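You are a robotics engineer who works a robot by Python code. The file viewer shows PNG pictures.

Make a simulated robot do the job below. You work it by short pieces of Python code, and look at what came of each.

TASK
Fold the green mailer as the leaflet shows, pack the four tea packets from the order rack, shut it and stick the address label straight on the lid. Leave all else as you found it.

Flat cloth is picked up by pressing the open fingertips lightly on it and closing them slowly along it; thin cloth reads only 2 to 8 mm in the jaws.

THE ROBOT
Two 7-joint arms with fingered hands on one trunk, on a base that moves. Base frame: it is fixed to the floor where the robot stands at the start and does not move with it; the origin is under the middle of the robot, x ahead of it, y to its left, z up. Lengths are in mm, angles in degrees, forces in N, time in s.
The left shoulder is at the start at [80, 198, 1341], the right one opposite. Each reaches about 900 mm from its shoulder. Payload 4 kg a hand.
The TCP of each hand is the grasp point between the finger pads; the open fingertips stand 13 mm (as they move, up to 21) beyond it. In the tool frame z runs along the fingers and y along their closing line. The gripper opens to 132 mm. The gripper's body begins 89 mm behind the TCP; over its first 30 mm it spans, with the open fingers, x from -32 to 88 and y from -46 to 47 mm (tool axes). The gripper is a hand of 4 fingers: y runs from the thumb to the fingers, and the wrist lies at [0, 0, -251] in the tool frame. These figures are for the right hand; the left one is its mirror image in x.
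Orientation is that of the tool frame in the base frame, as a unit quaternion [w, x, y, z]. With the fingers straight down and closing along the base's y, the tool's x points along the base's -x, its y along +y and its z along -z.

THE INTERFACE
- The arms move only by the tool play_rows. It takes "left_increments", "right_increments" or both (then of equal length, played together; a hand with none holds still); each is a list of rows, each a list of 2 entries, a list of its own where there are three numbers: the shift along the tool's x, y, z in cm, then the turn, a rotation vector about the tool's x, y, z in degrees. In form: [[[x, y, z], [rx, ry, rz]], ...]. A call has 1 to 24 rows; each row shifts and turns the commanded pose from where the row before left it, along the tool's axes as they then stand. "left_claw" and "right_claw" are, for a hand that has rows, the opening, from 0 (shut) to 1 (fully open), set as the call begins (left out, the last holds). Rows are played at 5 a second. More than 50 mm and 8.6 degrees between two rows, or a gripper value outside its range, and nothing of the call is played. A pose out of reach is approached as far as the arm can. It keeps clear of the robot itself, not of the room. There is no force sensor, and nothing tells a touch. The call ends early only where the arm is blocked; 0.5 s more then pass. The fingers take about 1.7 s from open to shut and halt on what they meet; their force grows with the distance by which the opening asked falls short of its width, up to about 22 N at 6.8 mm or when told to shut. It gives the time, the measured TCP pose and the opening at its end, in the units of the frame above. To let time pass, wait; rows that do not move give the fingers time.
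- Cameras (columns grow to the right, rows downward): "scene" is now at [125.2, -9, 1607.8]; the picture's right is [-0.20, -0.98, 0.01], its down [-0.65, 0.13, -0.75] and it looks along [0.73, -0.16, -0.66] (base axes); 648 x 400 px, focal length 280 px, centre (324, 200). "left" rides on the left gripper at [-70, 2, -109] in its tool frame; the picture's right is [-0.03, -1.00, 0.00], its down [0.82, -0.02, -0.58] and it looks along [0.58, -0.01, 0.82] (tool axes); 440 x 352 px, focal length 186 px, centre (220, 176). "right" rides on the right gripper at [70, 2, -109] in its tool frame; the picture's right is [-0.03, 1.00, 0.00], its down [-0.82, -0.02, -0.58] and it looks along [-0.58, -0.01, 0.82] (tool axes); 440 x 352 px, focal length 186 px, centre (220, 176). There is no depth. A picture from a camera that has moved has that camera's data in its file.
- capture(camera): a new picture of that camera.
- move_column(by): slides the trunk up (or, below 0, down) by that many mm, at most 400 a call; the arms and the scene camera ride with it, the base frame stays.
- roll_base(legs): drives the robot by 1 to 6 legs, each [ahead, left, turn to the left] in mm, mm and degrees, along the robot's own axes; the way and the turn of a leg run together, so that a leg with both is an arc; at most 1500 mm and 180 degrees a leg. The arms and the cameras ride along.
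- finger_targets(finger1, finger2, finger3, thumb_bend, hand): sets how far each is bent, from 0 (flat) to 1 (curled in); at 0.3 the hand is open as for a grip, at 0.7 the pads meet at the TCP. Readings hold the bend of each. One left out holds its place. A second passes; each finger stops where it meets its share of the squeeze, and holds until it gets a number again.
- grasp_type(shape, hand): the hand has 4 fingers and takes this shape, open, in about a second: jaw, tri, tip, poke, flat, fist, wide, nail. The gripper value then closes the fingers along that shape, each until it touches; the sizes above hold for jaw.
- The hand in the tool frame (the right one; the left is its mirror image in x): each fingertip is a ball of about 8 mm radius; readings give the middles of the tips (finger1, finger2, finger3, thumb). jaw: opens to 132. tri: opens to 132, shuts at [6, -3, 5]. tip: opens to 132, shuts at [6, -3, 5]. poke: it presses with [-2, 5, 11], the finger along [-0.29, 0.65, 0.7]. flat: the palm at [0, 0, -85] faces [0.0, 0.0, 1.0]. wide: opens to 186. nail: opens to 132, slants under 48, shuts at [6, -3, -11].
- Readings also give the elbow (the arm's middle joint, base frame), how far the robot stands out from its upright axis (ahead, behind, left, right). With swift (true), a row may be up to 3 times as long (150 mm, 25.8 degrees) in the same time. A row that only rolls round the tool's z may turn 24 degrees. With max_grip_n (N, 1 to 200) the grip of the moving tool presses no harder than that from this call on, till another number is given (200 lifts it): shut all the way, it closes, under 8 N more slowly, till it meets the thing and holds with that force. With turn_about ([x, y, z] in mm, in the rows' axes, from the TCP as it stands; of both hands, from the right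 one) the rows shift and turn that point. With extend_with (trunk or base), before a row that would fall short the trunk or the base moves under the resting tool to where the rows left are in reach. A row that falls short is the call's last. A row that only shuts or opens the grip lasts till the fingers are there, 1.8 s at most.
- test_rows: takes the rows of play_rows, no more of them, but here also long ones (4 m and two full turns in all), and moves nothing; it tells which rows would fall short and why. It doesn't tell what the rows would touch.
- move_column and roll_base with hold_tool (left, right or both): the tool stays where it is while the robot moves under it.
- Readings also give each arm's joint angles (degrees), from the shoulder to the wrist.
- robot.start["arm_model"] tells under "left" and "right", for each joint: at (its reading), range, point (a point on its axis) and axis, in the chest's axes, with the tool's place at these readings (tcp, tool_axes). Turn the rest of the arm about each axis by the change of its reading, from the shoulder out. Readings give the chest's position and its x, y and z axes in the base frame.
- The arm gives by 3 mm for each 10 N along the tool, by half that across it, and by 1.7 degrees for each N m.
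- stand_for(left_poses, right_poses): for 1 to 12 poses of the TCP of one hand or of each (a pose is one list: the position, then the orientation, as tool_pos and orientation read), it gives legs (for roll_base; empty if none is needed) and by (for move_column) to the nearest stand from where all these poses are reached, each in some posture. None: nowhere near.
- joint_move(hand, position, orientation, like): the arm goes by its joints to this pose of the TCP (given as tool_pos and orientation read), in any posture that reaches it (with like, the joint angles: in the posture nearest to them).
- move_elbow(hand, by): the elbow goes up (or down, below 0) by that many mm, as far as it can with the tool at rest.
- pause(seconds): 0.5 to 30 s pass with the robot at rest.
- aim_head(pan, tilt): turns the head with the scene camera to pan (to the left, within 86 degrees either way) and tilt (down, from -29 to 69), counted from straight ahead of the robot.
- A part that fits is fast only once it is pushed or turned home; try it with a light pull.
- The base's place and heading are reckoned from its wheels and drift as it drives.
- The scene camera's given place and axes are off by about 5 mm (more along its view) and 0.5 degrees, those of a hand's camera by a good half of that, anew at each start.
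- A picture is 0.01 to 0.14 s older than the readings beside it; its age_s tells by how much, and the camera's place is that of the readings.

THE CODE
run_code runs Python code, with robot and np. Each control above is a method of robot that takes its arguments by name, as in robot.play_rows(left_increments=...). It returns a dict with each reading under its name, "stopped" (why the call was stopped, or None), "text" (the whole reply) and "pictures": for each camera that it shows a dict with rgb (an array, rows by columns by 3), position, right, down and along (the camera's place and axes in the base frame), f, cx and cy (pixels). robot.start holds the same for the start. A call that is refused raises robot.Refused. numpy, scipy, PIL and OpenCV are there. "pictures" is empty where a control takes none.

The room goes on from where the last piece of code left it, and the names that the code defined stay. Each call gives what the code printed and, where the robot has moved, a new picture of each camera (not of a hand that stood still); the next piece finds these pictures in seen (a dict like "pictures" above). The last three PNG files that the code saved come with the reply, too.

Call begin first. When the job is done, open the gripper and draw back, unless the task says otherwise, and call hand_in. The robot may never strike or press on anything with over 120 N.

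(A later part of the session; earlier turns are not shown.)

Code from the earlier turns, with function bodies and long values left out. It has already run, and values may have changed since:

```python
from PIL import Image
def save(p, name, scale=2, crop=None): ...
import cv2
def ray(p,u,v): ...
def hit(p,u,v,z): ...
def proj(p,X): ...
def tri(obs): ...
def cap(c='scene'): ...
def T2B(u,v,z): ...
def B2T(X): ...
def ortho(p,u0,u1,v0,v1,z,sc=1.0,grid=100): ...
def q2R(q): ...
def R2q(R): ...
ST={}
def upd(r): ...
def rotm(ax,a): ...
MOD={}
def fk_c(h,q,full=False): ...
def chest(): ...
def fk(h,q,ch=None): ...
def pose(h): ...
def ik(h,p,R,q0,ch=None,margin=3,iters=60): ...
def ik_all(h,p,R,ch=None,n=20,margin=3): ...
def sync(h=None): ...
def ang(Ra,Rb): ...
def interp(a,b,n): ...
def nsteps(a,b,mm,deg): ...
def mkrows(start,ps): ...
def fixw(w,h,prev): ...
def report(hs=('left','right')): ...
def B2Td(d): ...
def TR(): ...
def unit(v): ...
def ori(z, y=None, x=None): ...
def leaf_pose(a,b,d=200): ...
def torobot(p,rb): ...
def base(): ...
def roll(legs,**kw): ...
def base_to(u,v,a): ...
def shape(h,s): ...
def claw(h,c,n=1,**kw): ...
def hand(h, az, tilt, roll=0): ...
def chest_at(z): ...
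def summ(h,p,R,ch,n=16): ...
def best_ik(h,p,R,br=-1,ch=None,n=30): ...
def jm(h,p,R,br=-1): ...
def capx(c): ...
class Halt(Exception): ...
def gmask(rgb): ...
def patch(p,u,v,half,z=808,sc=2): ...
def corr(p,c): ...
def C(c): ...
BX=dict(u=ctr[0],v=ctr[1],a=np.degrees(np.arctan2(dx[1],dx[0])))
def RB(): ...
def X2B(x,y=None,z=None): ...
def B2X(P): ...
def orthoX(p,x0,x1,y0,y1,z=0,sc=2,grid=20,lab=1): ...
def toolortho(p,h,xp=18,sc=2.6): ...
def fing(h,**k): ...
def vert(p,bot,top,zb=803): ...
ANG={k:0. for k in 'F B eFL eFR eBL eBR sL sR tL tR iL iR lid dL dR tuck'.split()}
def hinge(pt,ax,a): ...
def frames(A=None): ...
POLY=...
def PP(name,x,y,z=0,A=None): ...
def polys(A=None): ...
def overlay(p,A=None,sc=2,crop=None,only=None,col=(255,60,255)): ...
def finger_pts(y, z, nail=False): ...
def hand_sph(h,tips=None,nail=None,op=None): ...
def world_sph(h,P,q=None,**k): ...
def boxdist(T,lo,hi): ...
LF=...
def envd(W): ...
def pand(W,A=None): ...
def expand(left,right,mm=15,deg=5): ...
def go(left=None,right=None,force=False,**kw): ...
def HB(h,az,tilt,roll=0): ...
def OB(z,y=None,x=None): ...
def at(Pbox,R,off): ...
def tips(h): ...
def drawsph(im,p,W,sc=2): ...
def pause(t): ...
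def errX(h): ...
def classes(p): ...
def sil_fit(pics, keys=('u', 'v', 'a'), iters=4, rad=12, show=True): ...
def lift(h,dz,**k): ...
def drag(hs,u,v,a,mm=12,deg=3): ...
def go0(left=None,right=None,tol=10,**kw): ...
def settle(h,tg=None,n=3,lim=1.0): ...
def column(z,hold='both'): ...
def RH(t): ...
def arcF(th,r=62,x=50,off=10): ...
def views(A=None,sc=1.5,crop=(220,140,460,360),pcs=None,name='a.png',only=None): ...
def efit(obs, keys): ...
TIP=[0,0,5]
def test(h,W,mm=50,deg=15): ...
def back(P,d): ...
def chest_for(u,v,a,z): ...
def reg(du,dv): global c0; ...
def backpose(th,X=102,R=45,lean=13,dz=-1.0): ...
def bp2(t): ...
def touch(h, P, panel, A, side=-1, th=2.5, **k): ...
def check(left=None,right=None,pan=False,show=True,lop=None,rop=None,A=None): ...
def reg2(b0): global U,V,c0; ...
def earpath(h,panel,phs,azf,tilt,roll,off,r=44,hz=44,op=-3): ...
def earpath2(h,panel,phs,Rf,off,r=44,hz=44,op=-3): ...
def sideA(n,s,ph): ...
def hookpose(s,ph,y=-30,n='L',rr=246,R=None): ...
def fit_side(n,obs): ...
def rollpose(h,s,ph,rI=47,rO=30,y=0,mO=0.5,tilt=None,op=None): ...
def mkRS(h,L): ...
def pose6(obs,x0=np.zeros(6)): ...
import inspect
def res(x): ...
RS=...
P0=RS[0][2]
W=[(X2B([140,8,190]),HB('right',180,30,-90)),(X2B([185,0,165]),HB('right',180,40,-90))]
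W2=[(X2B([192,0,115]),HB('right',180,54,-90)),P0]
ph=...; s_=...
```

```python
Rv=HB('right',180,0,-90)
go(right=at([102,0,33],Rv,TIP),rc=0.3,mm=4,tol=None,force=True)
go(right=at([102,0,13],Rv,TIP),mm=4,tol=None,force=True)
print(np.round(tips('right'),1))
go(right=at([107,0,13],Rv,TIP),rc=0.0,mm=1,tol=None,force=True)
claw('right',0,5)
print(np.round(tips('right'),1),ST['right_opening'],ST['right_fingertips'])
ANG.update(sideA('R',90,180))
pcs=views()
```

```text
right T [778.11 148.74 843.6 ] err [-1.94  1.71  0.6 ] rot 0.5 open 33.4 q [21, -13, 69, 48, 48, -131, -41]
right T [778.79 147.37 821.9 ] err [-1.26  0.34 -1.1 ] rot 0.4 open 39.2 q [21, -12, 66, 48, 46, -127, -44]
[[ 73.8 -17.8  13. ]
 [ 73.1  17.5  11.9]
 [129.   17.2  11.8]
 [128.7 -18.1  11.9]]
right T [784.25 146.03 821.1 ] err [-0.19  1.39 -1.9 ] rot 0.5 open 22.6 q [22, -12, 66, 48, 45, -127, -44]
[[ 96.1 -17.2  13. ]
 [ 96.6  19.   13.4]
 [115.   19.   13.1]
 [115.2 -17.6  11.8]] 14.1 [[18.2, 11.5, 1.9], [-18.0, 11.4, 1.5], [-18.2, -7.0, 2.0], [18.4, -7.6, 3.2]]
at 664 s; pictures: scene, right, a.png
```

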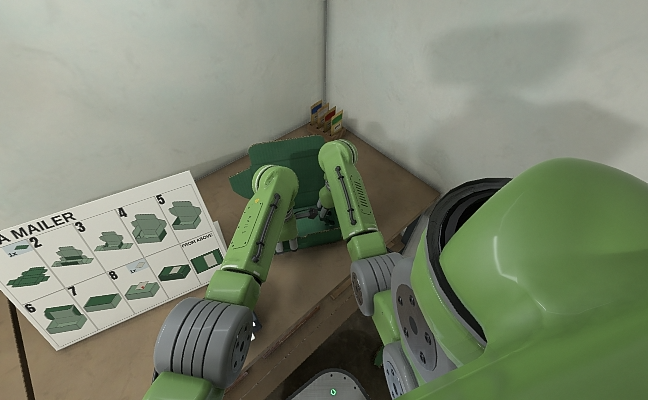

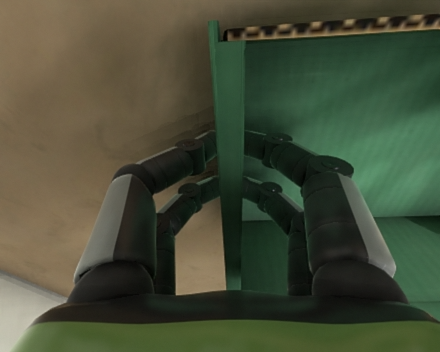

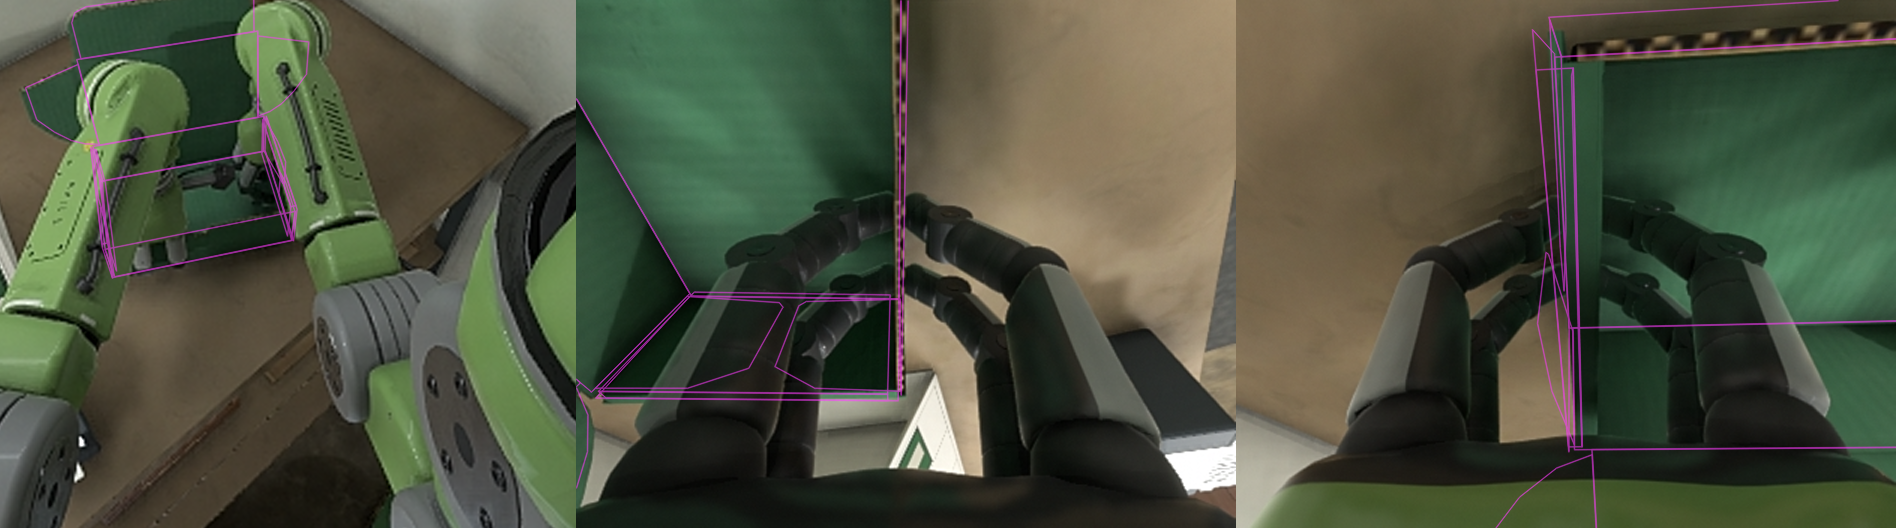

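```python
claw('right',0.35,3)
lift('right',110,mm=15)
go(right=(X2B([100,10,150]),HB('right',180,12,-90)),force=True)
pcs=views(); save(pcs[2],'b.png',3)
```

```text
right T [782.07 145.73 933.2 ] err [-2.37  1.09  0.2 ] rot 0.6 open 46.5 q [22, -14, 86, 40, 58, -145, -32]
right T [779.26 159.49 954.4 ] err [-3.78  2.72 -0.6 ] rot 0.6 open 46.3 q [28, -11, 90, 32, 71, -145, -32]
at 668 s; pictures: scene, right, a.png, b.png
```

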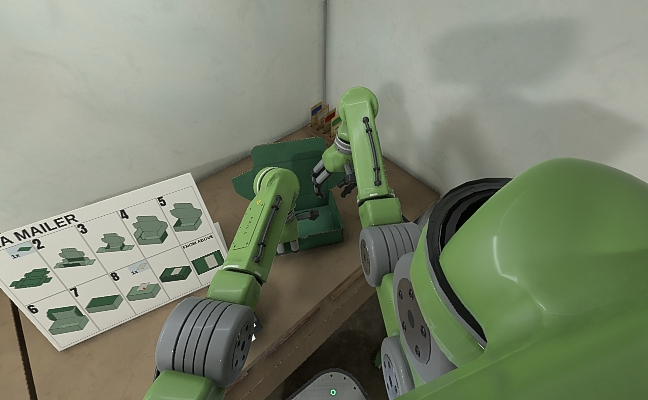

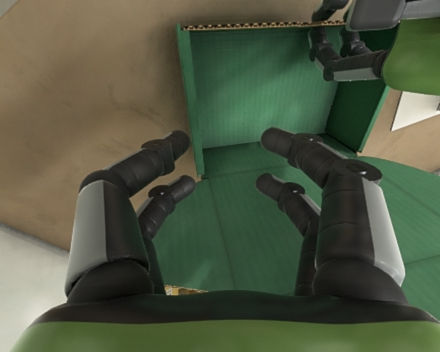

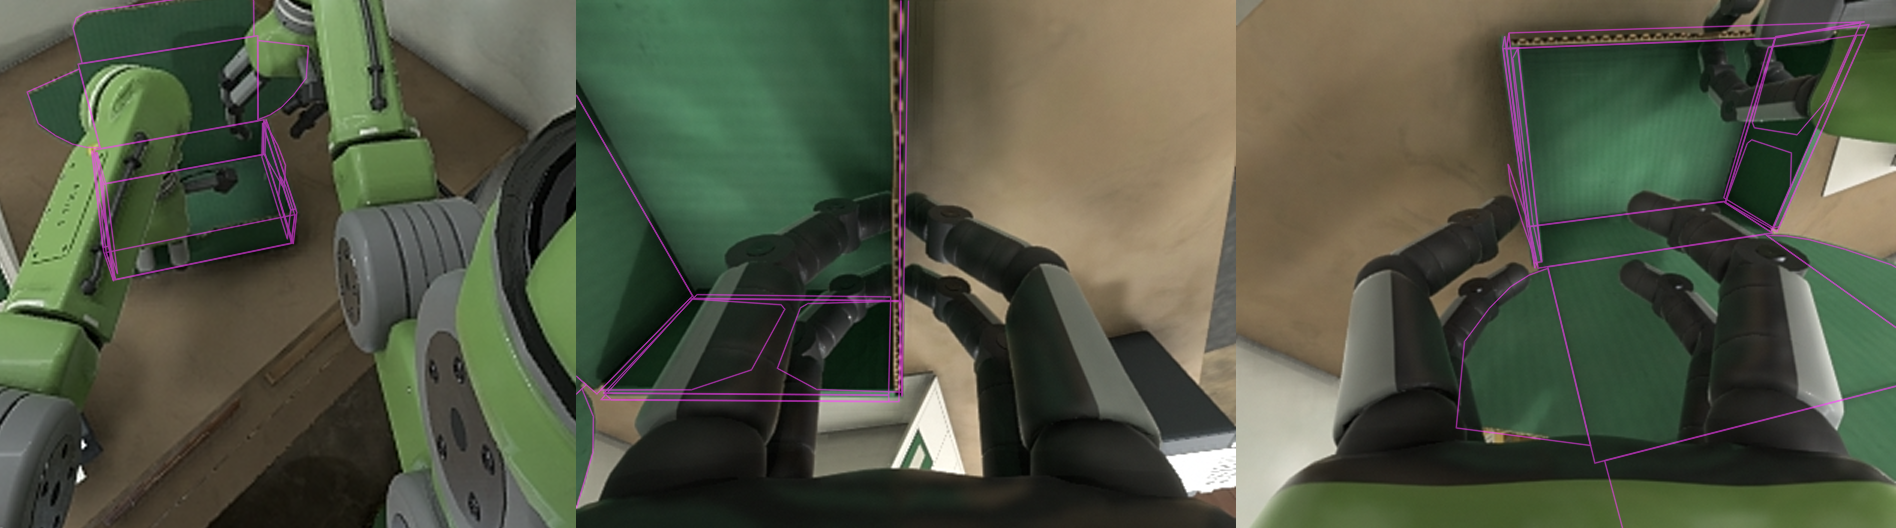

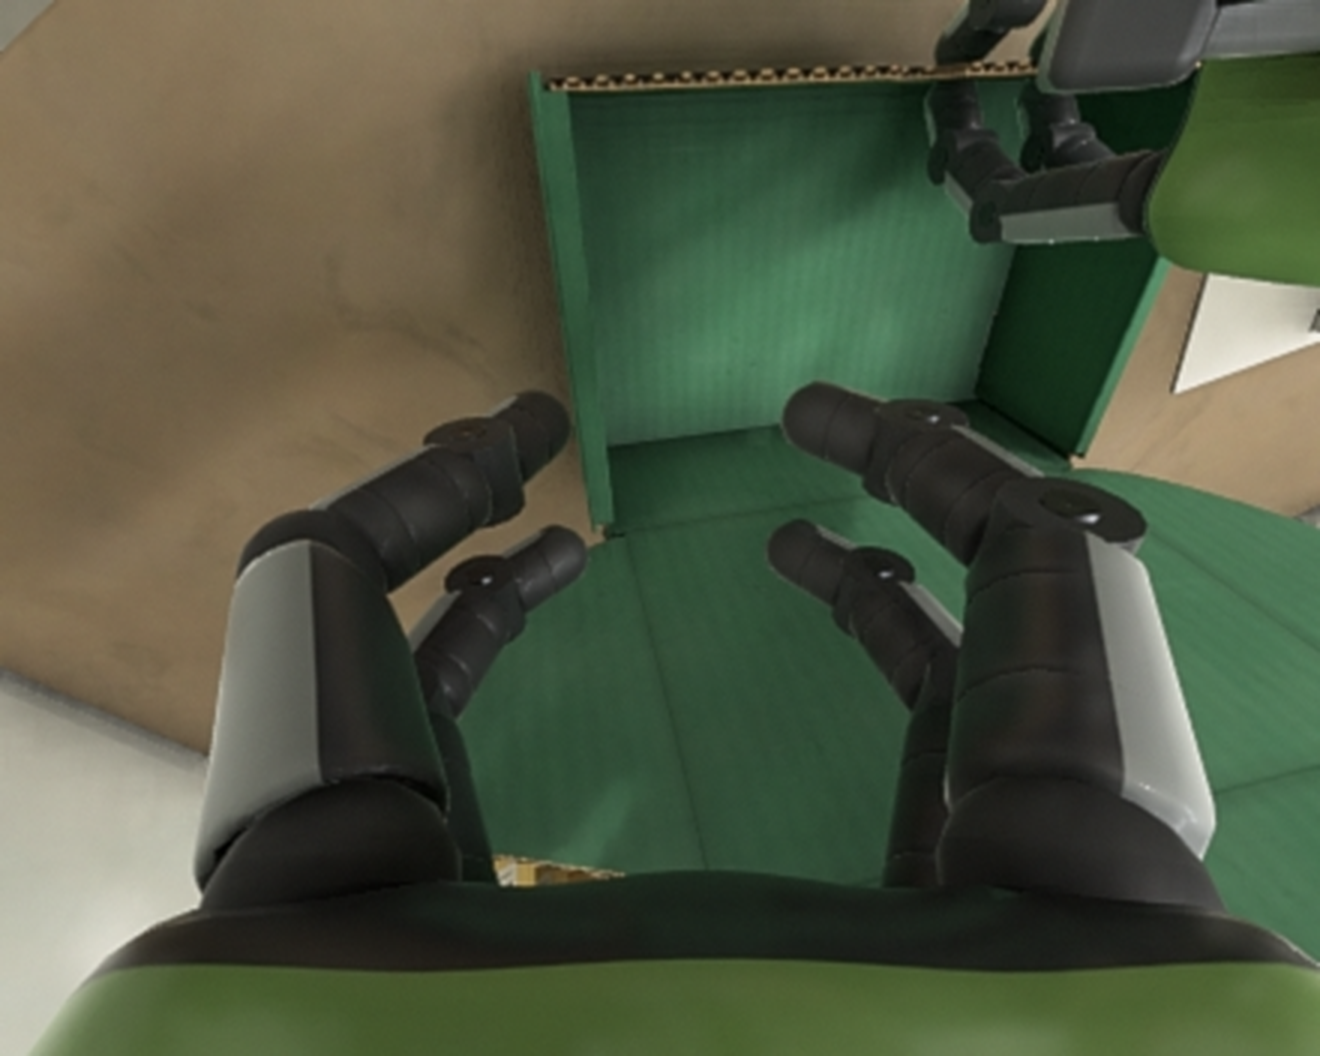

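```python
p=C('scene'); save(p,'b.png',10,(295,90,360,150))
print(LF.min(0),LF.max(0)); 
for z0 in (810,860,910,960,1010,1050):
    s=LF[np.abs(LF[:,2]-z0)<20]; 
    if len(s): print(z0,s[np.argmax(s[:,0])].round())
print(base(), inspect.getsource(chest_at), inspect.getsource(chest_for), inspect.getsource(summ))
```

```text
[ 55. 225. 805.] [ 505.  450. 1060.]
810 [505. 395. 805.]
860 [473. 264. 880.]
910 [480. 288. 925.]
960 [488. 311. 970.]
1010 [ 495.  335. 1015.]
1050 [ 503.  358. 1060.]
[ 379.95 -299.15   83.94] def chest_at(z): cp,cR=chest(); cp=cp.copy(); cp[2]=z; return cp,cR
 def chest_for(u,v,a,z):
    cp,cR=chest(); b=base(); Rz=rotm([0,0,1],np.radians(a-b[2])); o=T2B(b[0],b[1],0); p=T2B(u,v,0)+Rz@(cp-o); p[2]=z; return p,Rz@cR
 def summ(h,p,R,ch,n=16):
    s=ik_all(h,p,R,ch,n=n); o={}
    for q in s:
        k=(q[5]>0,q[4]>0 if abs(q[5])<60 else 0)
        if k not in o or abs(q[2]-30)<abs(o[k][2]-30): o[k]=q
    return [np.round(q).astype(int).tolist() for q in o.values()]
at 668 s; pictures: b.png
```

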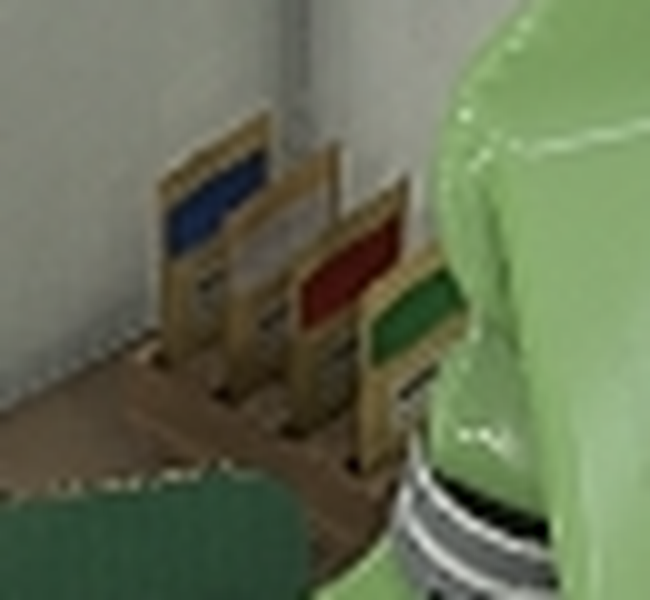

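```python
W=[(X2B([190,-20,170]),HB('right',170,12,-80)),(T2B(930,60,990),hand('right',100,20,-20)),(T2B(950,150,1000),hand('right',70,45,0))]
check(right=W,pan=True); test('right',W)
go(right=W)
drag(['left'],670,170,0)
pcs=views()
```

```text
check {} ik {'right': 0.2} {'right': [48, -29, 89, 54, 51, -90, 85]}
every row is in reach
right T [ 947.61  152.59 1000.7 ] err [-2.39  2.59  0.7 ] rot 0.4 open 46.3 q [48, -29, 91, 54, 52, -93, 86]
left T [622.29  96.81 842.6 ] err [-0.67  0.23  1.1 ] rot 0.4 open 0.0 q [-51, 16, 72, 1, 34, -108, 91]
at 677 s; pictures: scene, right, left, a.png
```

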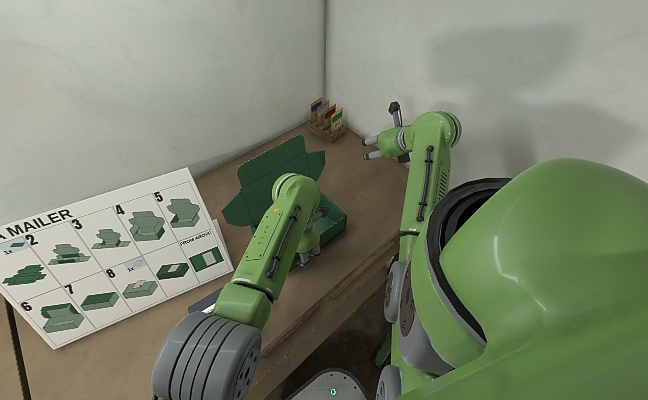

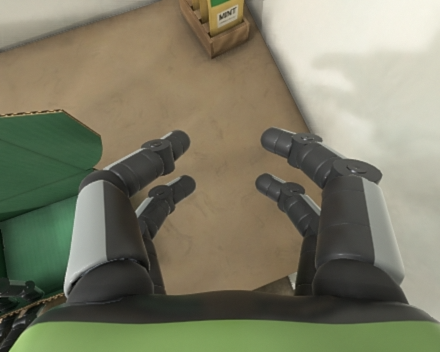

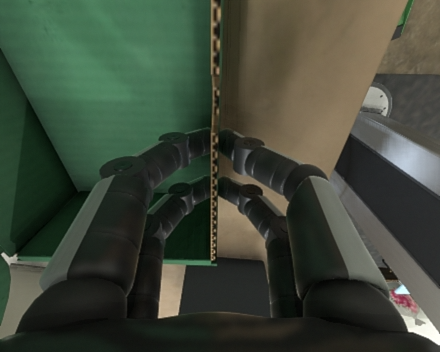

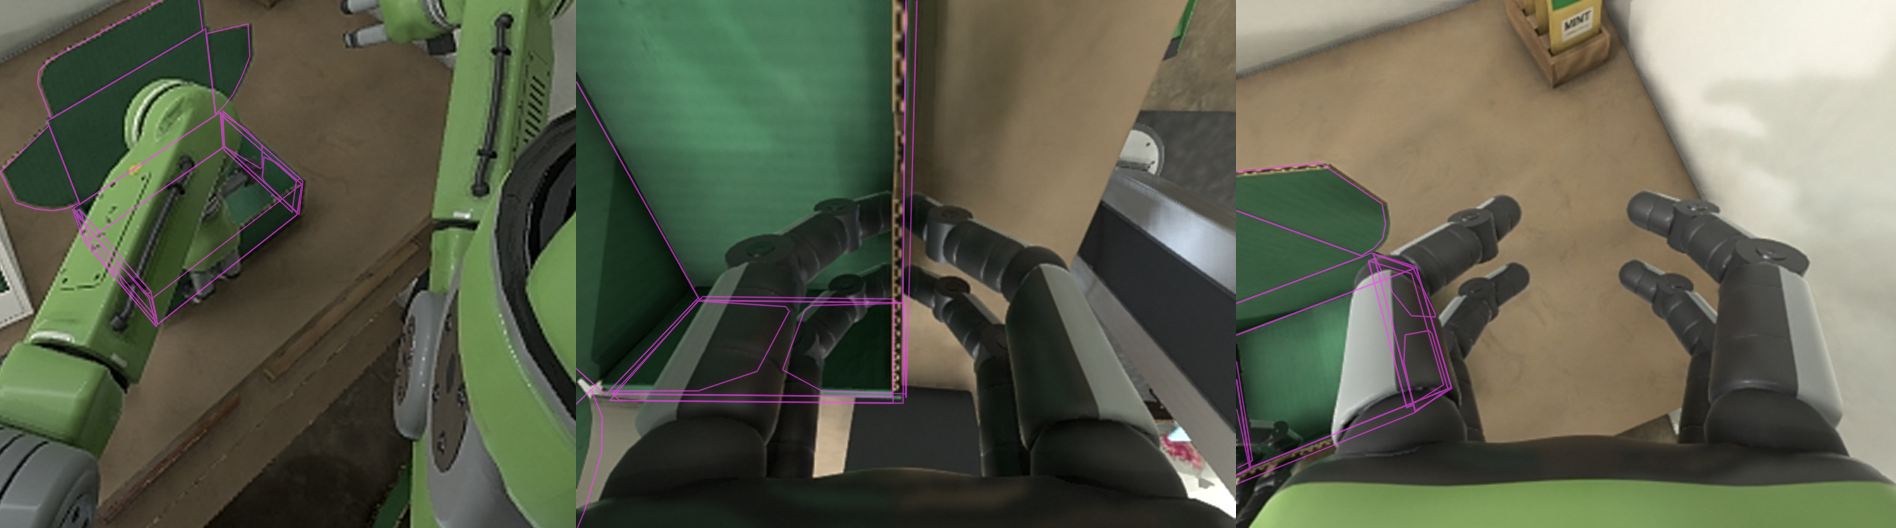

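```python
claw('left',0.3,3)
lift('left',90)
W=[(T2B(560,40,1000),hand('left',40,25,0))]
check(left=W,pan=True); go(left=W)
PR=[]
for P in [(T2B(990,300,985),hand('right',68,72,0))]:
    check(right=P,pan=True); go(right=P); PR.append(C('right'))
PS=C('scene'); save(PS,'a.png',10,(295,90,360,150)); save(PR[0],'b.png',4,(130,0,330,200))
```

```text
left T [619.82  97.55 934.2 ] err [-3.15  0.98  2.7 ] rot 0.4 open 38.8 q [-51, 17, 80, 4, 43, -125, 101]
check {} ik {'left': 0.2} {'left': [-53, -37, 95, 68, 40, -126, 142]}
left T [ 559.46   41.73 1001.8 ] err [-0.54  1.73  1.8 ] rot 0.3 open 38.8 q [-55, -36, 96, 66, 39, -126, 143]
check {} ik {'right': 0.0} {'right': [39, -6, 64, 42, 50, -42, 60]}
right T [987.58 301.25 986.8 ] err [-2.42  1.25  1.8 ] rot 0.5 open 46.3 q [39, -7, 62, 46, 50, -42, 61]
at 685 s; pictures: scene, right, left, a.png, b.png
```

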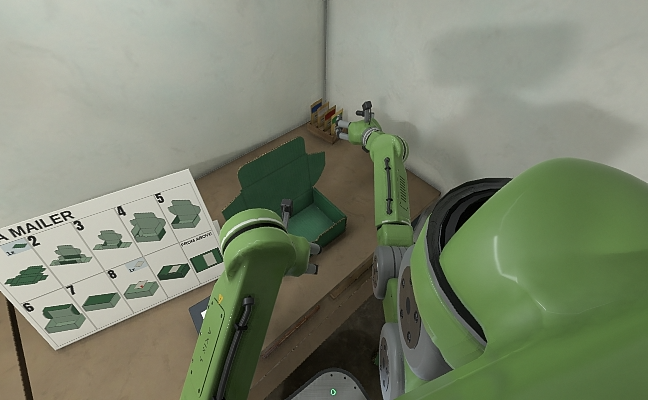

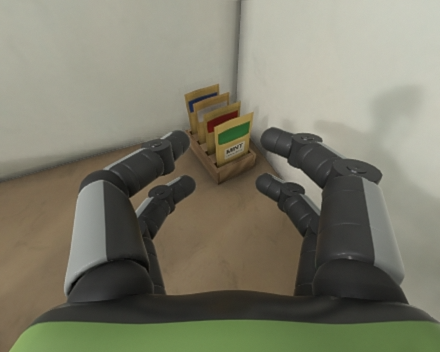

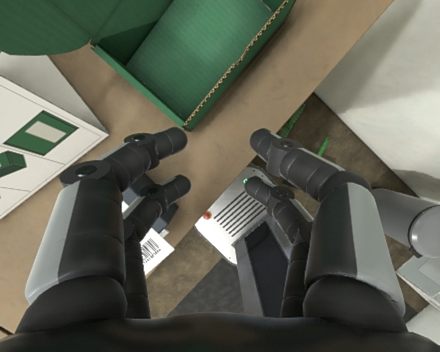

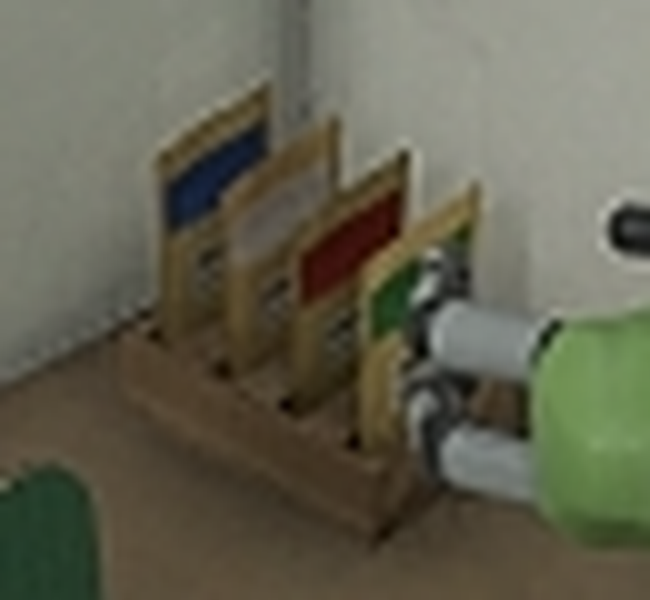

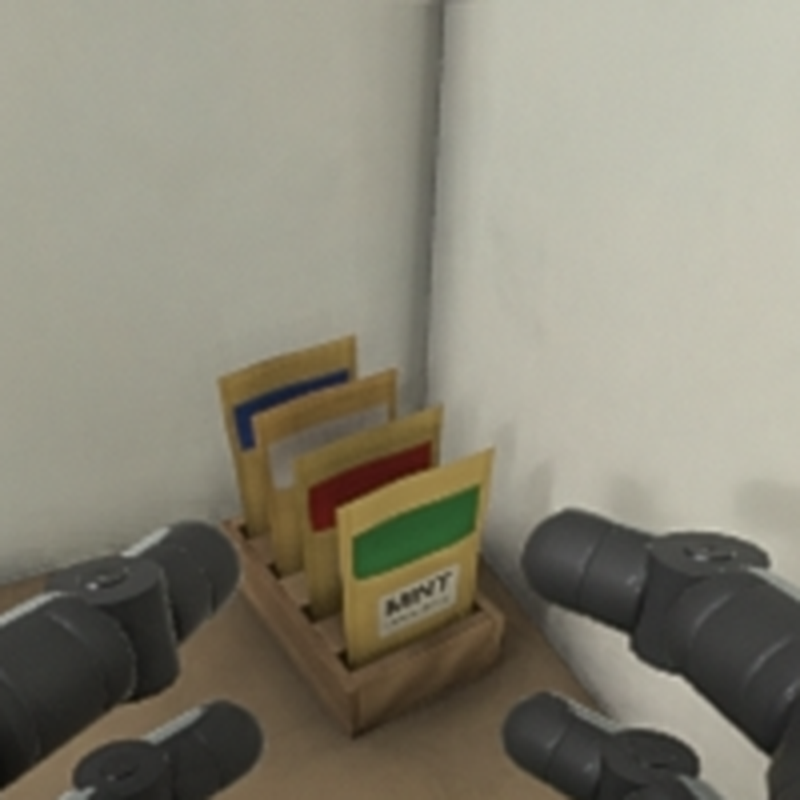

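```python
for P in [(T2B(935,385,950),hand('right',40,80,0)),(T2B(1025,335,940),hand('right',72,80,0))]:
    check(right=P,pan=True); test('right',[P])
```

```text
check {'r.lid': -40, 'r.tuck': -20, 'r.dR': -40, 'hands': 19} ik {'right': 0.2} {'right': [13, 14, 31, 46, -59, -38, 171]}
every row is in reach
check {} ik {'right': 0.1} {'right': [41, 16, 31, 42, 80, -35, 25]}
every row is in reach
at 685 s; pictures: scene
```

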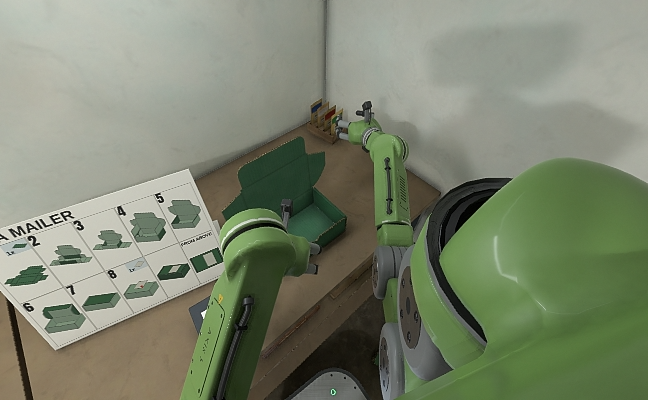

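```python
for P in [(T2B(1025,335,930),hand('right',72,82,0)),(T2B(985,375,950),hand('right',65,80,-80)),(T2B(1020,365,1030),hand('right',65,72,0))]:
    mn=check(right=P,pan=True)
    if min(v for k,v in mn.items() if k[2:] in POLY)<10: print('skip'); continue
    go(right=P); PR.append(C('right'))
Image.fromarray(np.hstack([cv2.resize(p['rgb'],None,fx=2,fy=2,interpolation=cv2.INTER_CUBIC)[:, 160:720] for p in PR[1:]])).save('a.png')
```

```text
check {} ik {'right': 0.1} {'right': [41, 18, 25, 44, 88, -34, 17]}
right T [1022.54  335.64  931.4 ] err [-2.46  0.64  1.4 ] rot 0.7 open 46.3 q [41, 17, 25, 44, 89, -34, 15]
check {'r.rack': 23} ik {'right': 0.2} {'right': [31, 16, 25, 53, 48, -21, -28]}
right T [983.32 374.71 948.6 ] err [-1.68 -0.29 -1.4 ] rot 0.4 open 46.3 q [32, 15, 24, 54, 49, -21, -29]
check {'r.rack': 26} ik {'right': 0.3} {'right': [34, 12, 58, 30, 39, -37, 69]}
right T [1018.12  364.72 1028.1 ] err [-1.88 -0.28 -1.9 ] rot 0.3 open 46.3 q [35, 10, 60, 27, 42, -35, 65]
at 691 s; pictures: scene, right, a.png
```

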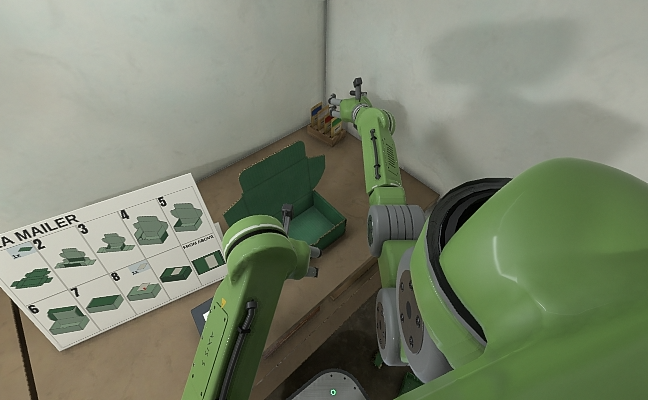

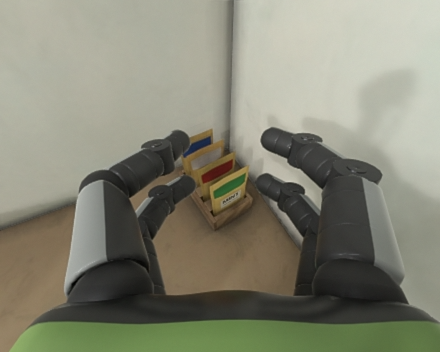

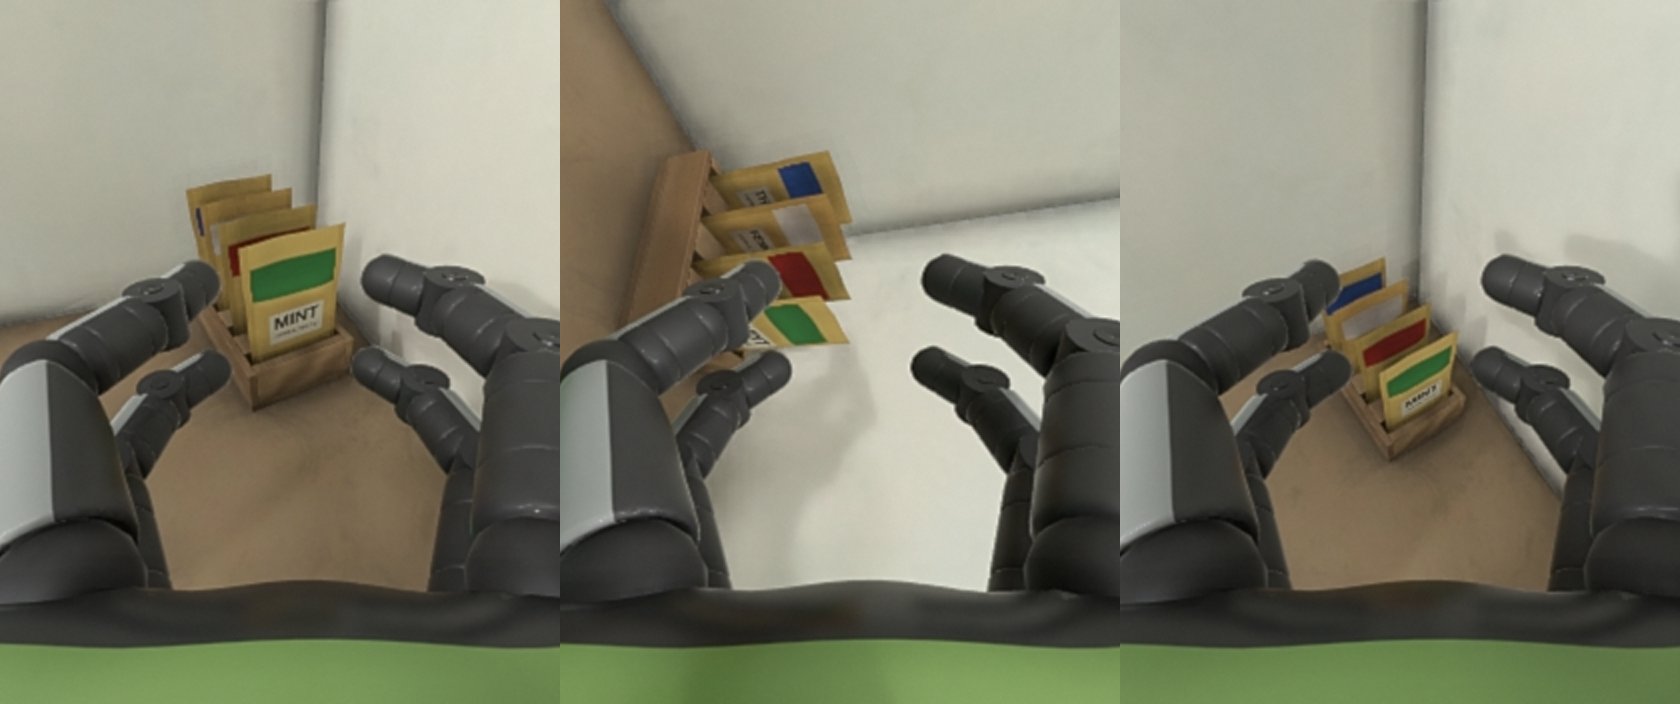

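```python
save(PR[1],'a.png',6,(160,70,290,220)); save(PR[2],'b.png',6,(100,60,250,200)); save(PR[3],'c.png',6,(165,110,290,240))
```

```text
at 691 s; pictures: a.png, b.png, c.png
```

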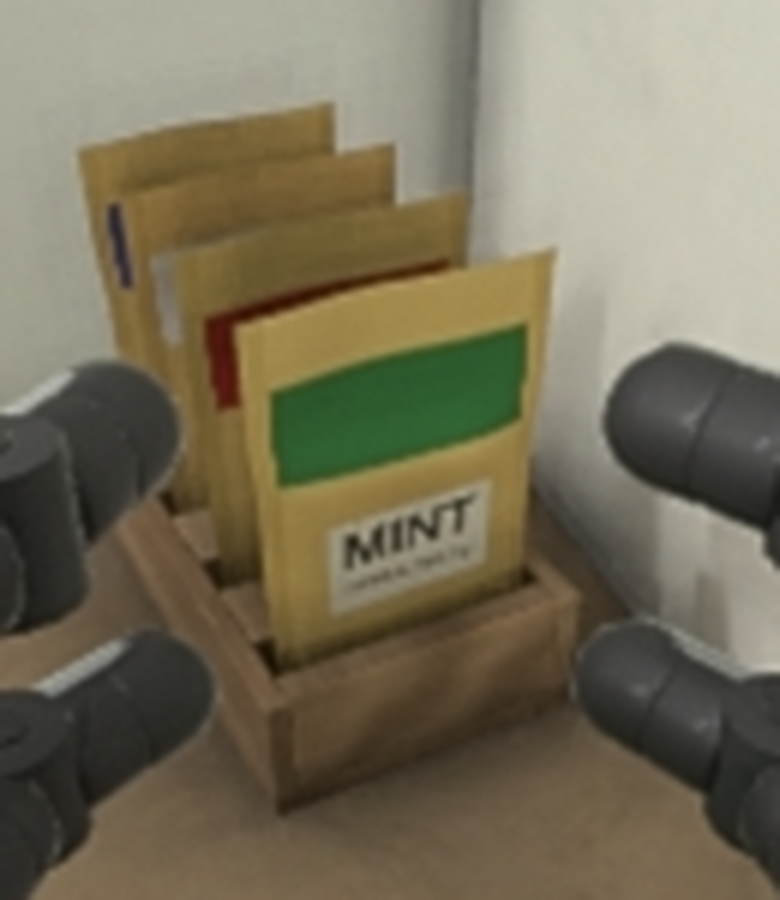

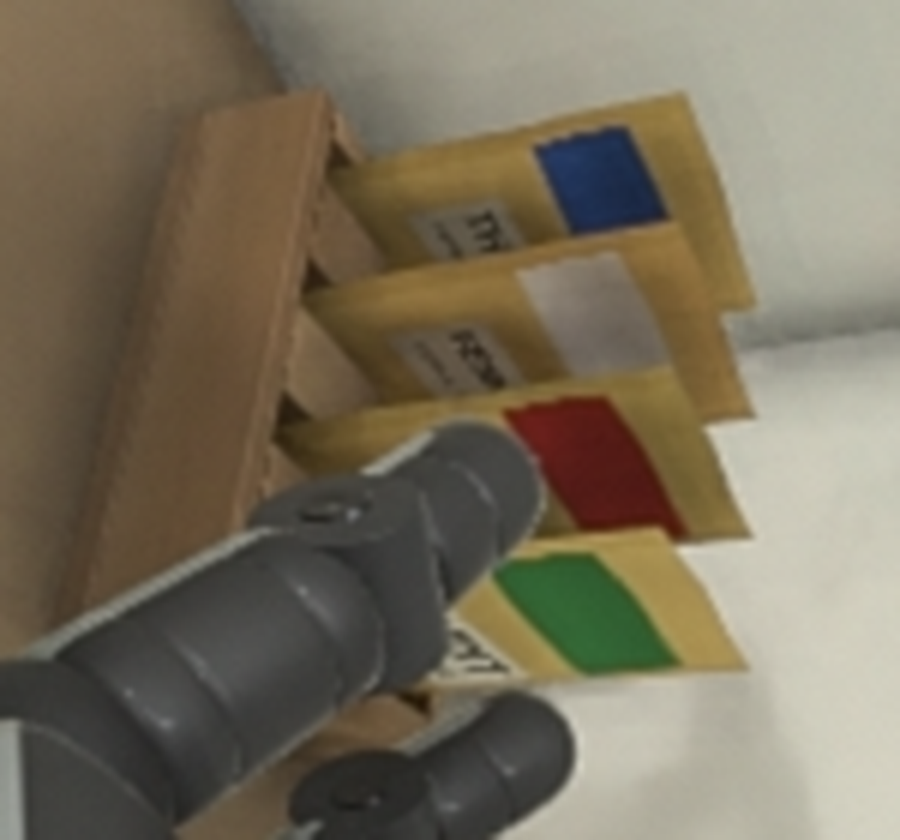

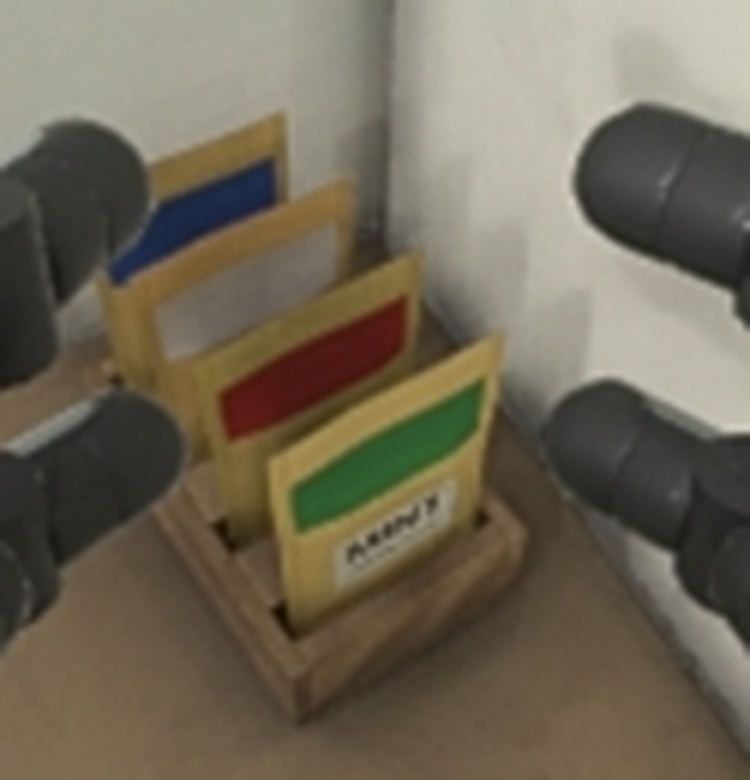

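```python
o0=lambda x,y:(PR[0],130+x/4,y/4); o1=lambda x,y:(PR[1],160+x/6,70+y/6); o2=lambda x,y:(PR[2],100+x/6,60+y/6); o3=lambda x,y:(PR[3],165+x/6,110+y/6)
OBS={'gL':[o0(337,508),o1(234,324),o2(660,528),o3(270,459)],'gR':[o0(494,448),o1(556,247),o2(750,670),o3(505,332)],
'rL':[o0(294,459),o1(174,250),o2(671,365),o3(198,358)],'rR':[o0(443,405),o1(470,192),o2(753,540),o3(424,249)],
'yL':[o0(253,416),o1(123,196),o2(677,222),o3(128,282)],'yR':[o0(397,369),o1(396,143),o2(758,418),o3(356,176)],
'bL':[o0(219,378),o1(78,150),o2(685,92)],'bR':[o0(355,335),o1(335,100),o2(756,309),o3(287,109)],
'rackFLb':[o0(354,737),o1(280,815),o3(299,724)],'rackFLt':[o0(352,682),o1(273,708),o3(297,672)],'rackFRt':[o0(502,618),o1(580,592),o3(528,533)],'rackBLt':[o0(222,522),o2(322,89)]}
PK={}
for k,o in OBS.items():
    X,e=tri(o); PK[k]=B2T(X); print(k,np.round(B2T(X),1),e)
for k in 'gryb':
    d=PK[k+'R']-PK[k+'L']; print(k,np.round((PK[k+'R']+PK[k+'L'])/2,1),round(np.linalg.norm(d),1),round(np.degrees(np.arctan2(d[1],d[0])),1))
# wall foot lines
print(B2T(hit(PR[3],165+390/6,110+268/6,802)),B2T(hit(PR[3],165+740/6,110+740/6,802)),B2T(hit(PR[2],100+235/6,60+5/6,802)))
```

```text
gL [1024.6  424.   921.7] [[0.2, 0.9], [0.8, 0.8], [1.4, -0.5], [-0.7, -0.4]]
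gR [1092.1  433.2  921. ] [[-0.0, 0.8], [0.2, 0.9], [1.0, -0.1], [-0.3, -0.6]]
rL [1020.8  458.8  921.5] [[0.1, 0.6], [0.8, 1.0], [1.3, -0.4], [-0.7, -0.3]]
rR [1088.   467.4  920.7] [[0.2, 1.1], [0.2, 0.5], [0.9, -0.3], [-0.4, -0.5]]
yL [1015.   491.1  921.7] [[0.1, 1.2], [0.0, 0.9], [1.4, -0.3], [-0.1, -0.8]]
yR [1083.5  501.3  920.9] [[0.4, 0.7], [0.6, 0.6], [0.7, 0.1], [-1.2, -0.5]]
bL [1011.   527.8  921. ] [[-0.0, 0.7], [0.7, 0.3], [1.1, -0.9]]
bR [1079.   536.7  920.5] [[0.6, 0.8], [0.4, 1.0], [1.3, -0.5], [-0.7, -0.3]]
rackFLb [1019.   407.4  805.7] [[-0.3, 0.6], [0.3, -0.7], [0.1, -0.0]]
rackFLt [1020.1  407.3  843.7] [[0.0, 1.4], [0.1, -1.4], [-0.1, -0.3]]
rackFRt [1097.7  416.1  844.1] [[0.5, -0.0], [0.1, -0.0], [-0.5, 0.0]]
rackBLt [1002.4  544.6  834.3] [[0.5, 0.6], [0.7, -1.0]]
g [1058.4  428.6  921.3] 68.1 7.8
r [1054.4  463.1  921.1] 67.8 7.3
y [1049.2  496.2  921.3] 69.2 8.5
b [1045.   532.2  920.8] 68.6 7.5
[1131.07  564.72  802.  ] [1134.43  346.7   802.  ] [997.55 579.36 802.  ]
at 691 s; pictures: none, as the robot has not moved
```

```python
print(MOD['left']['rng'].tolist(), ST['stands out'], ST['chest position'], ST['trunk travel left (down, up)'])
_,_,pts=fk('left',ST['left_joint angles']); print(np.round([B2T(p) for p in pts]))
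print([l for l in robot.start['text'].split('\n') if 'stands' in l][:1], robot.start.get('stands out'))
def pickpose(k,dl=15,tilt=80,ins=16,z=890):
    e=np.array([np.cos(np.radians(7.7)),np.sin(np.radians(7.7)),0]); c=(PK[k+'L']+PK[k+'R'])/2-e*(34-ins); c[2]=z
    R=hand('left',7.7+dl,tilt,0); return (T2B(*c)-R@np.array([0,0,5.]),R)
for z in (1100,1180):
  for hd,bu,bv in((0,365,-262),(10,350,-285)):
    ch=chest_for(bu,bv,hd,z)
    for k,dl in(('g',5),('y',15),('b',15),('b',25)):
        P=pickpose(k,dl); print(z,hd,k,dl,summ('left',*P,ch))
```

```text
[[-107.0, 107.0], [-66.0, 124.0], [-26.0, 95.0], [2.0, 147.0], [-164.0, 164.0], [-164.0, 164.0], [-172.0, 172.0]] [761.0, 275.0, 373.0, 617.0] [295.4, -152.0, 1289.0] [-698.0, 142.0]
[[ 192. -195. 1389.]
 [ 192. -195. 1289.]
 [ 101. -245. 1157.]
 [ 242. -168. 1095.]
 [ 331. -119. 1118.]
 [ 484.  -35. 1230.]
 [ 506.  -16. 1167.]]
['stands out: [461.0, 275.0, 300.0, 276.0]'] [461.0, 275.0, 300.0, 276.0]
1100 0 g 5 [[52, 32, 27, 45, -133, 52, -164], [52, 32, 24, 47, 74, -53, 45]]
1100 0 y 15 [[53, 38, 45, 5, 83, -36, 22], [53, 43, 12, 47, -136, 43, -156]]
1100 0 b 15 [[55, 52, 10, 31, -124, 41, -169], [55, 52, 26, 8, 88, -38, 17]]
1100 0 b 25 [[51, 40, 32, 21, 61, -26, 41], [52, 42, 20, 36, -141, 30, -144]]
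1100 10 g 5 [[39, 56, -6, 49, 75, -47, 39], [39, 48, 14, 34, -126, 45, -169]]
1100 10 y 15 [[40, 64, 10, 8, 92, -31, 10], [40, 67, 8, 5, -99, 31, 169]]
1100 10 b 15 []
1100 10 b 25 []
1180 0 g 5 [[52, 33, 41, 6, -104, 44, 164], [52, 34, 19, 37, 86, -46, 25]]
1180 0 y 15 [[53, 45, 24, 9, 100, -34, 2], [53, 45, 25, 7, -96, 34, 163]]
1180 0 b 15 []
1180 0 b 25 [[51, 51, 18, 6, 108, -22, -11], [51, 57, -12, 41, -114, 22, -169]]
1180 10 g 5 [[39, 60, -4, 22, 100, -41, 4]]
1180 10 y 15 []
1180 10 b 15 []
1180 10 b 25 []
at 691 s; pictures: none, as the robot has not moved
```

```python
old=dict(BX)
for bu,bv,ba in((900,120,0),(940,110,0),(940,110,10)):
    BX.update(u=bu,v=bv,a=ba)
    for z in (1050,1200):
        ch=chest_for(365,-262,0,z)
        print(bu,ba,z,'place',summ('left',X2B(5,-15,42),HB('left',0,50,90),ch),'\n      above',summ('left',X2B(0,-30,130),HB('left',0,50,90),ch),'\n      over',summ('left',X2B(0,80,350),HB('left',20,85,90),ch))
BX.update(old)
for z in (1000,1050):
    ch=chest_for(365,-262,0,z)
    for k,dl in(('g',5),('y',15),('b',15),('b',20)):
        P=pickpose(k,dl); print(z,k,dl,summ('left',*P,ch),summ('left',P[0]+[0,0,60],P[1],ch))
```

```text
900 0 1050 place [[33, -5, 43, 109, 69, -126, 27], [33, 9, 20, 123, 156, 134, 115]] 
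      above [[31, 13, 39, 114, 98, -161, 63], [31, 12, 39, 114, 135, 161, 101]] 
      over [[40, 23, 48, 108, 57, -114, 37], [40, 44, 13, 129, 155, 126, 138]]
900 0 1200 place [[33, -16, 31, 105, 52, -91, -1]] 
      above [[31, -4, 23, 121, 62, -115, 19]] 
      over [[40, 5, 26, 127, 46, -88, 19]]
940 0 1050 place [[28, 5, 34, 108, 64, -124, 28], [28, -4, 48, 99, 161, 118, 124]] 
      above [[26, 29, 16, 121, 94, -161, 65], [26, 9, 49, 101, 145, 143, 114]] 
      over [[34, 46, 10, 125, 54, -120, 41], [34, 22, 51, 100, 159, 107, 145]]
940 0 1200 place [[28, -5, 19, 107, 48, -91, 3]] 
      above [[26, 16, -4, 130, 161, 116, 126], [26, -26, 67, 85, 49, -96, 8]] 
      over [[34, -37, 92, 78, 33, -57, 2], [34, 1, 38, 114, 37, -81, 17]]
940 10 1050 place [[22, -5, 47, 102, 151, 116, 134], [22, 7, 28, 114, 52, -123, 37]] 
      above [[20, 20, 30, 114, 124, 153, 113], [20, 22, 27, 116, 74, -155, 63]] 
      over [[26, 26, 44, 108, 34, -113, 38], [26, 47, 8, 130, 133, 125, 136]]
940 10 1200 place [[22, -20, 45, 92, 33, -80, 11], [22, -45, 92, 53, 28, -60, 0]] 
      above [[20, -4, 30, 111, 154, 106, 140], [20, -11, 41, 104, 40, -103, 25]] 
      over [[26, -41, 92, 82, 10, -56, 19], [26, 25, -7, 143, 149, 91, 154], [26, 8, 24, 126, 21, -86, 27], [26, -41, 92, 82, 160, 56, 169]]
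1000 g 5 [[52, 36, 30, 51, 68, -62, 62], [52, 35, 34, 47, -145, 61, -152], [52, 31, 65, 5, 76, -51, 42]] [[52, 50, 10, 68, 65, -70, 74], [52, 35, 66, 7, 71, -56, 52], [52, 40, 34, 49, -150, 66, -147]]
1000 y 15 [[53, 41, 31, 40, 59, -50, 61], [53, 58, -11, 70, -153, 55, -142]] [[53, 43, 51, 17, -146, 49, -147], [53, 70, -23, 77, 55, -61, 75], [53, 48, 26, 46, 56, -57, 70]]
1000 b 15 [[55, 66, -13, 59, -145, 52, -149], [55, 50, 38, 11, 71, -44, 41]] [[55, 55, 43, 5, 68, -46, 47], [55, 54, 29, 28, -145, 52, -149]]
1000 b 20 [[53, 47, 27, 35, 55, -44, 60], [54, 45, 42, 15, -139, 39, -150]] [[54, 49, 44, 15, -147, 44, -144], [53, 50, 31, 32, 52, -49, 67]]
1050 g 5 [[52, 33, 29, 48, 70, -57, 54], [52, 29, 44, 32, -135, 54, -161]] [[52, 30, 55, 23, -139, 56, -158], [52, 44, 12, 65, 66, -65, 68], [52, 31, 62, 12, 73, -54, 47]]
1050 y 15 [[53, 40, 26, 40, 63, -46, 53], [53, 38, 51, 6, -126, 38, -166]] [[53, 39, 43, 27, 61, -48, 56], [53, 40, 56, 5, -134, 42, -157]]
1050 b 15 [[55, 49, 27, 22, 73, -43, 38], [55, 49, 33, 12, -124, 41, -169]] [[55, 52, 23, 33, -141, 49, -152], [55, 59, 2, 51, 62, -53, 59]]
1050 b 20 [[53, 45, 42, 5, -124, 33, -164], [53, 45, 42, 6, 72, -33, 33]] [[53, 46, 31, 31, 55, -44, 60], [54, 63, -12, 64, -155, 50, -138]]
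at 691 s; pictures: none, as the robot has not moved
```

```python
Rv=HB('right',180,0,-90)
W=[(T2B(960,170,1000),hand('right',70,50,0)),(T2B(900,110,980),hand('right',100,20,-20)),at([108,-12,120],Rv,TIP)]
check(right=W,pan=True); test('right',W)
go(right=W,rc=0.35); settle('right')
pcs=[C('scene'),C('left'),C('right')]; sil_fit(pcs,('u','v','a')); views(pcs=pcs)
```

```text
check {} ik {'right': 0.3} {'right': [20, -4, 66, 56, 72, -161, -44]}
every row is in reach
right T [775.57 157.9  927.5 ] err [-2.43 -0.1  -2.5 ] rot 0.2 open 46.3 q [20, -9, 73, 49, 61, -148, -56]
fit {'u': 672.9, 'v': 168.5, 'a': -0.1} n 350 med 1.12
at 701 s; pictures: scene, right, a.png
```

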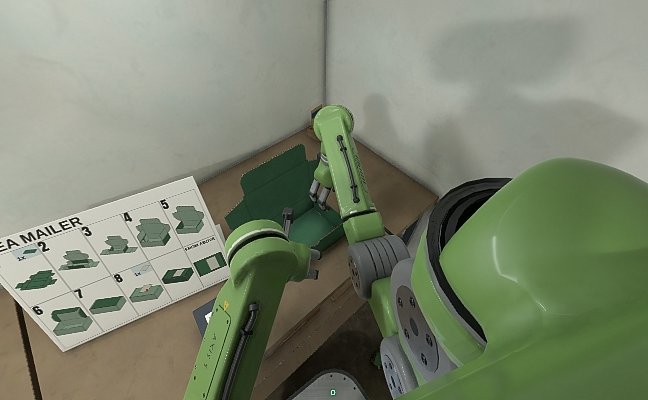

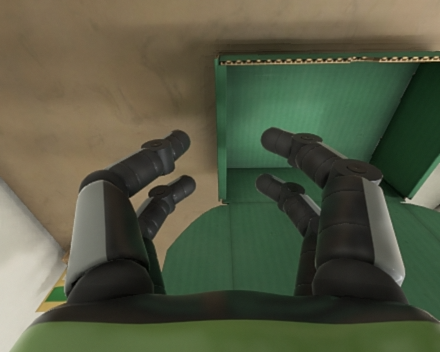

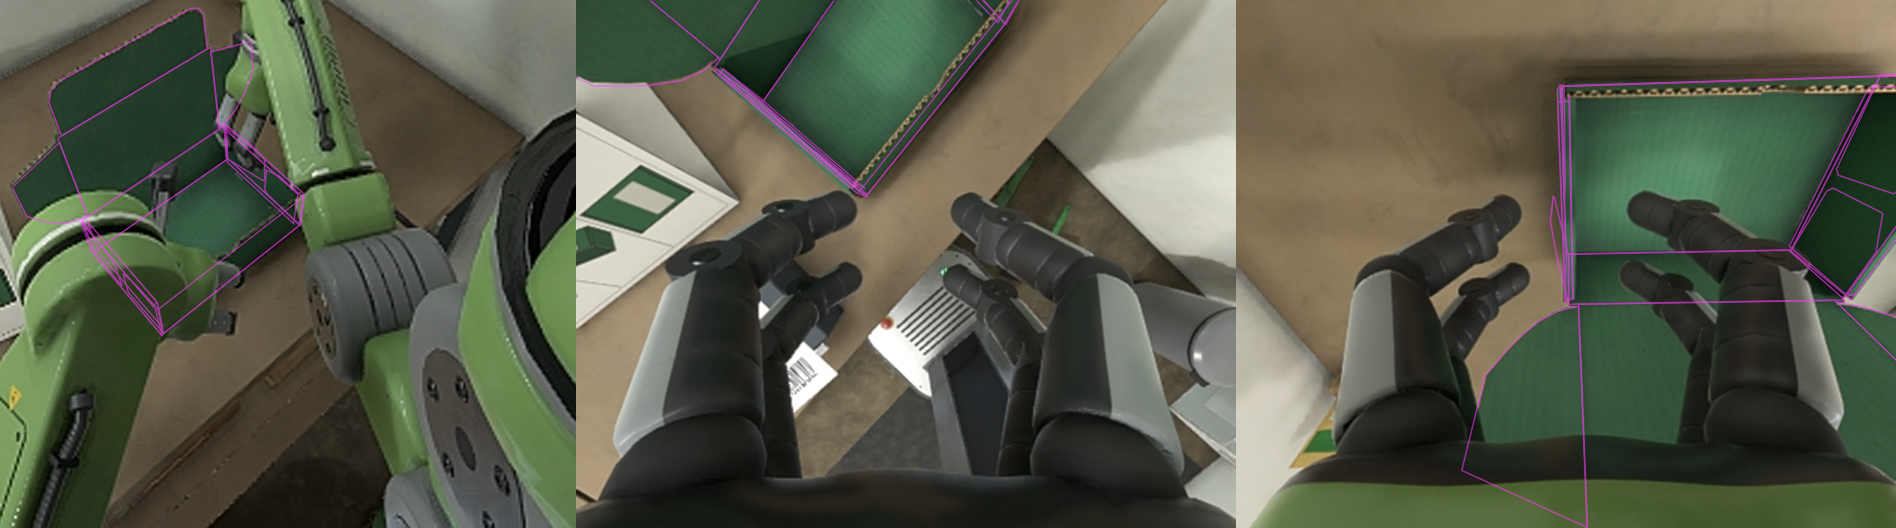

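```python
go(right=at([108,-12,42],Rv,TIP),mm=10); settle('right')
claw('right',0,6,max_grip_n=10)
print(np.round(tips('right'),1))
drag(['right'],930,115,0)
pcs=views()
```

```text
right T [782.42 155.74 854.2 ] err [ 1.53 -0.65  2.2 ] rot 0.4 open 46.3 q [21, -7, 59, 55, 51, -136, -67]
[[ 95.6 -31.4  39.8]
 [ 97.1   5.   40.5]
 [116.8   5.1  40.2]
 [117.3 -32.   40.2]]
right T [1037.41   99.94  852.3 ] err [-0.59 -3.06  0.3 ] rot 0.3 open 5.5 q [48, 33, 29, 34, 41, -120, -103]
at 712 s; pictures: scene, right, a.png
```

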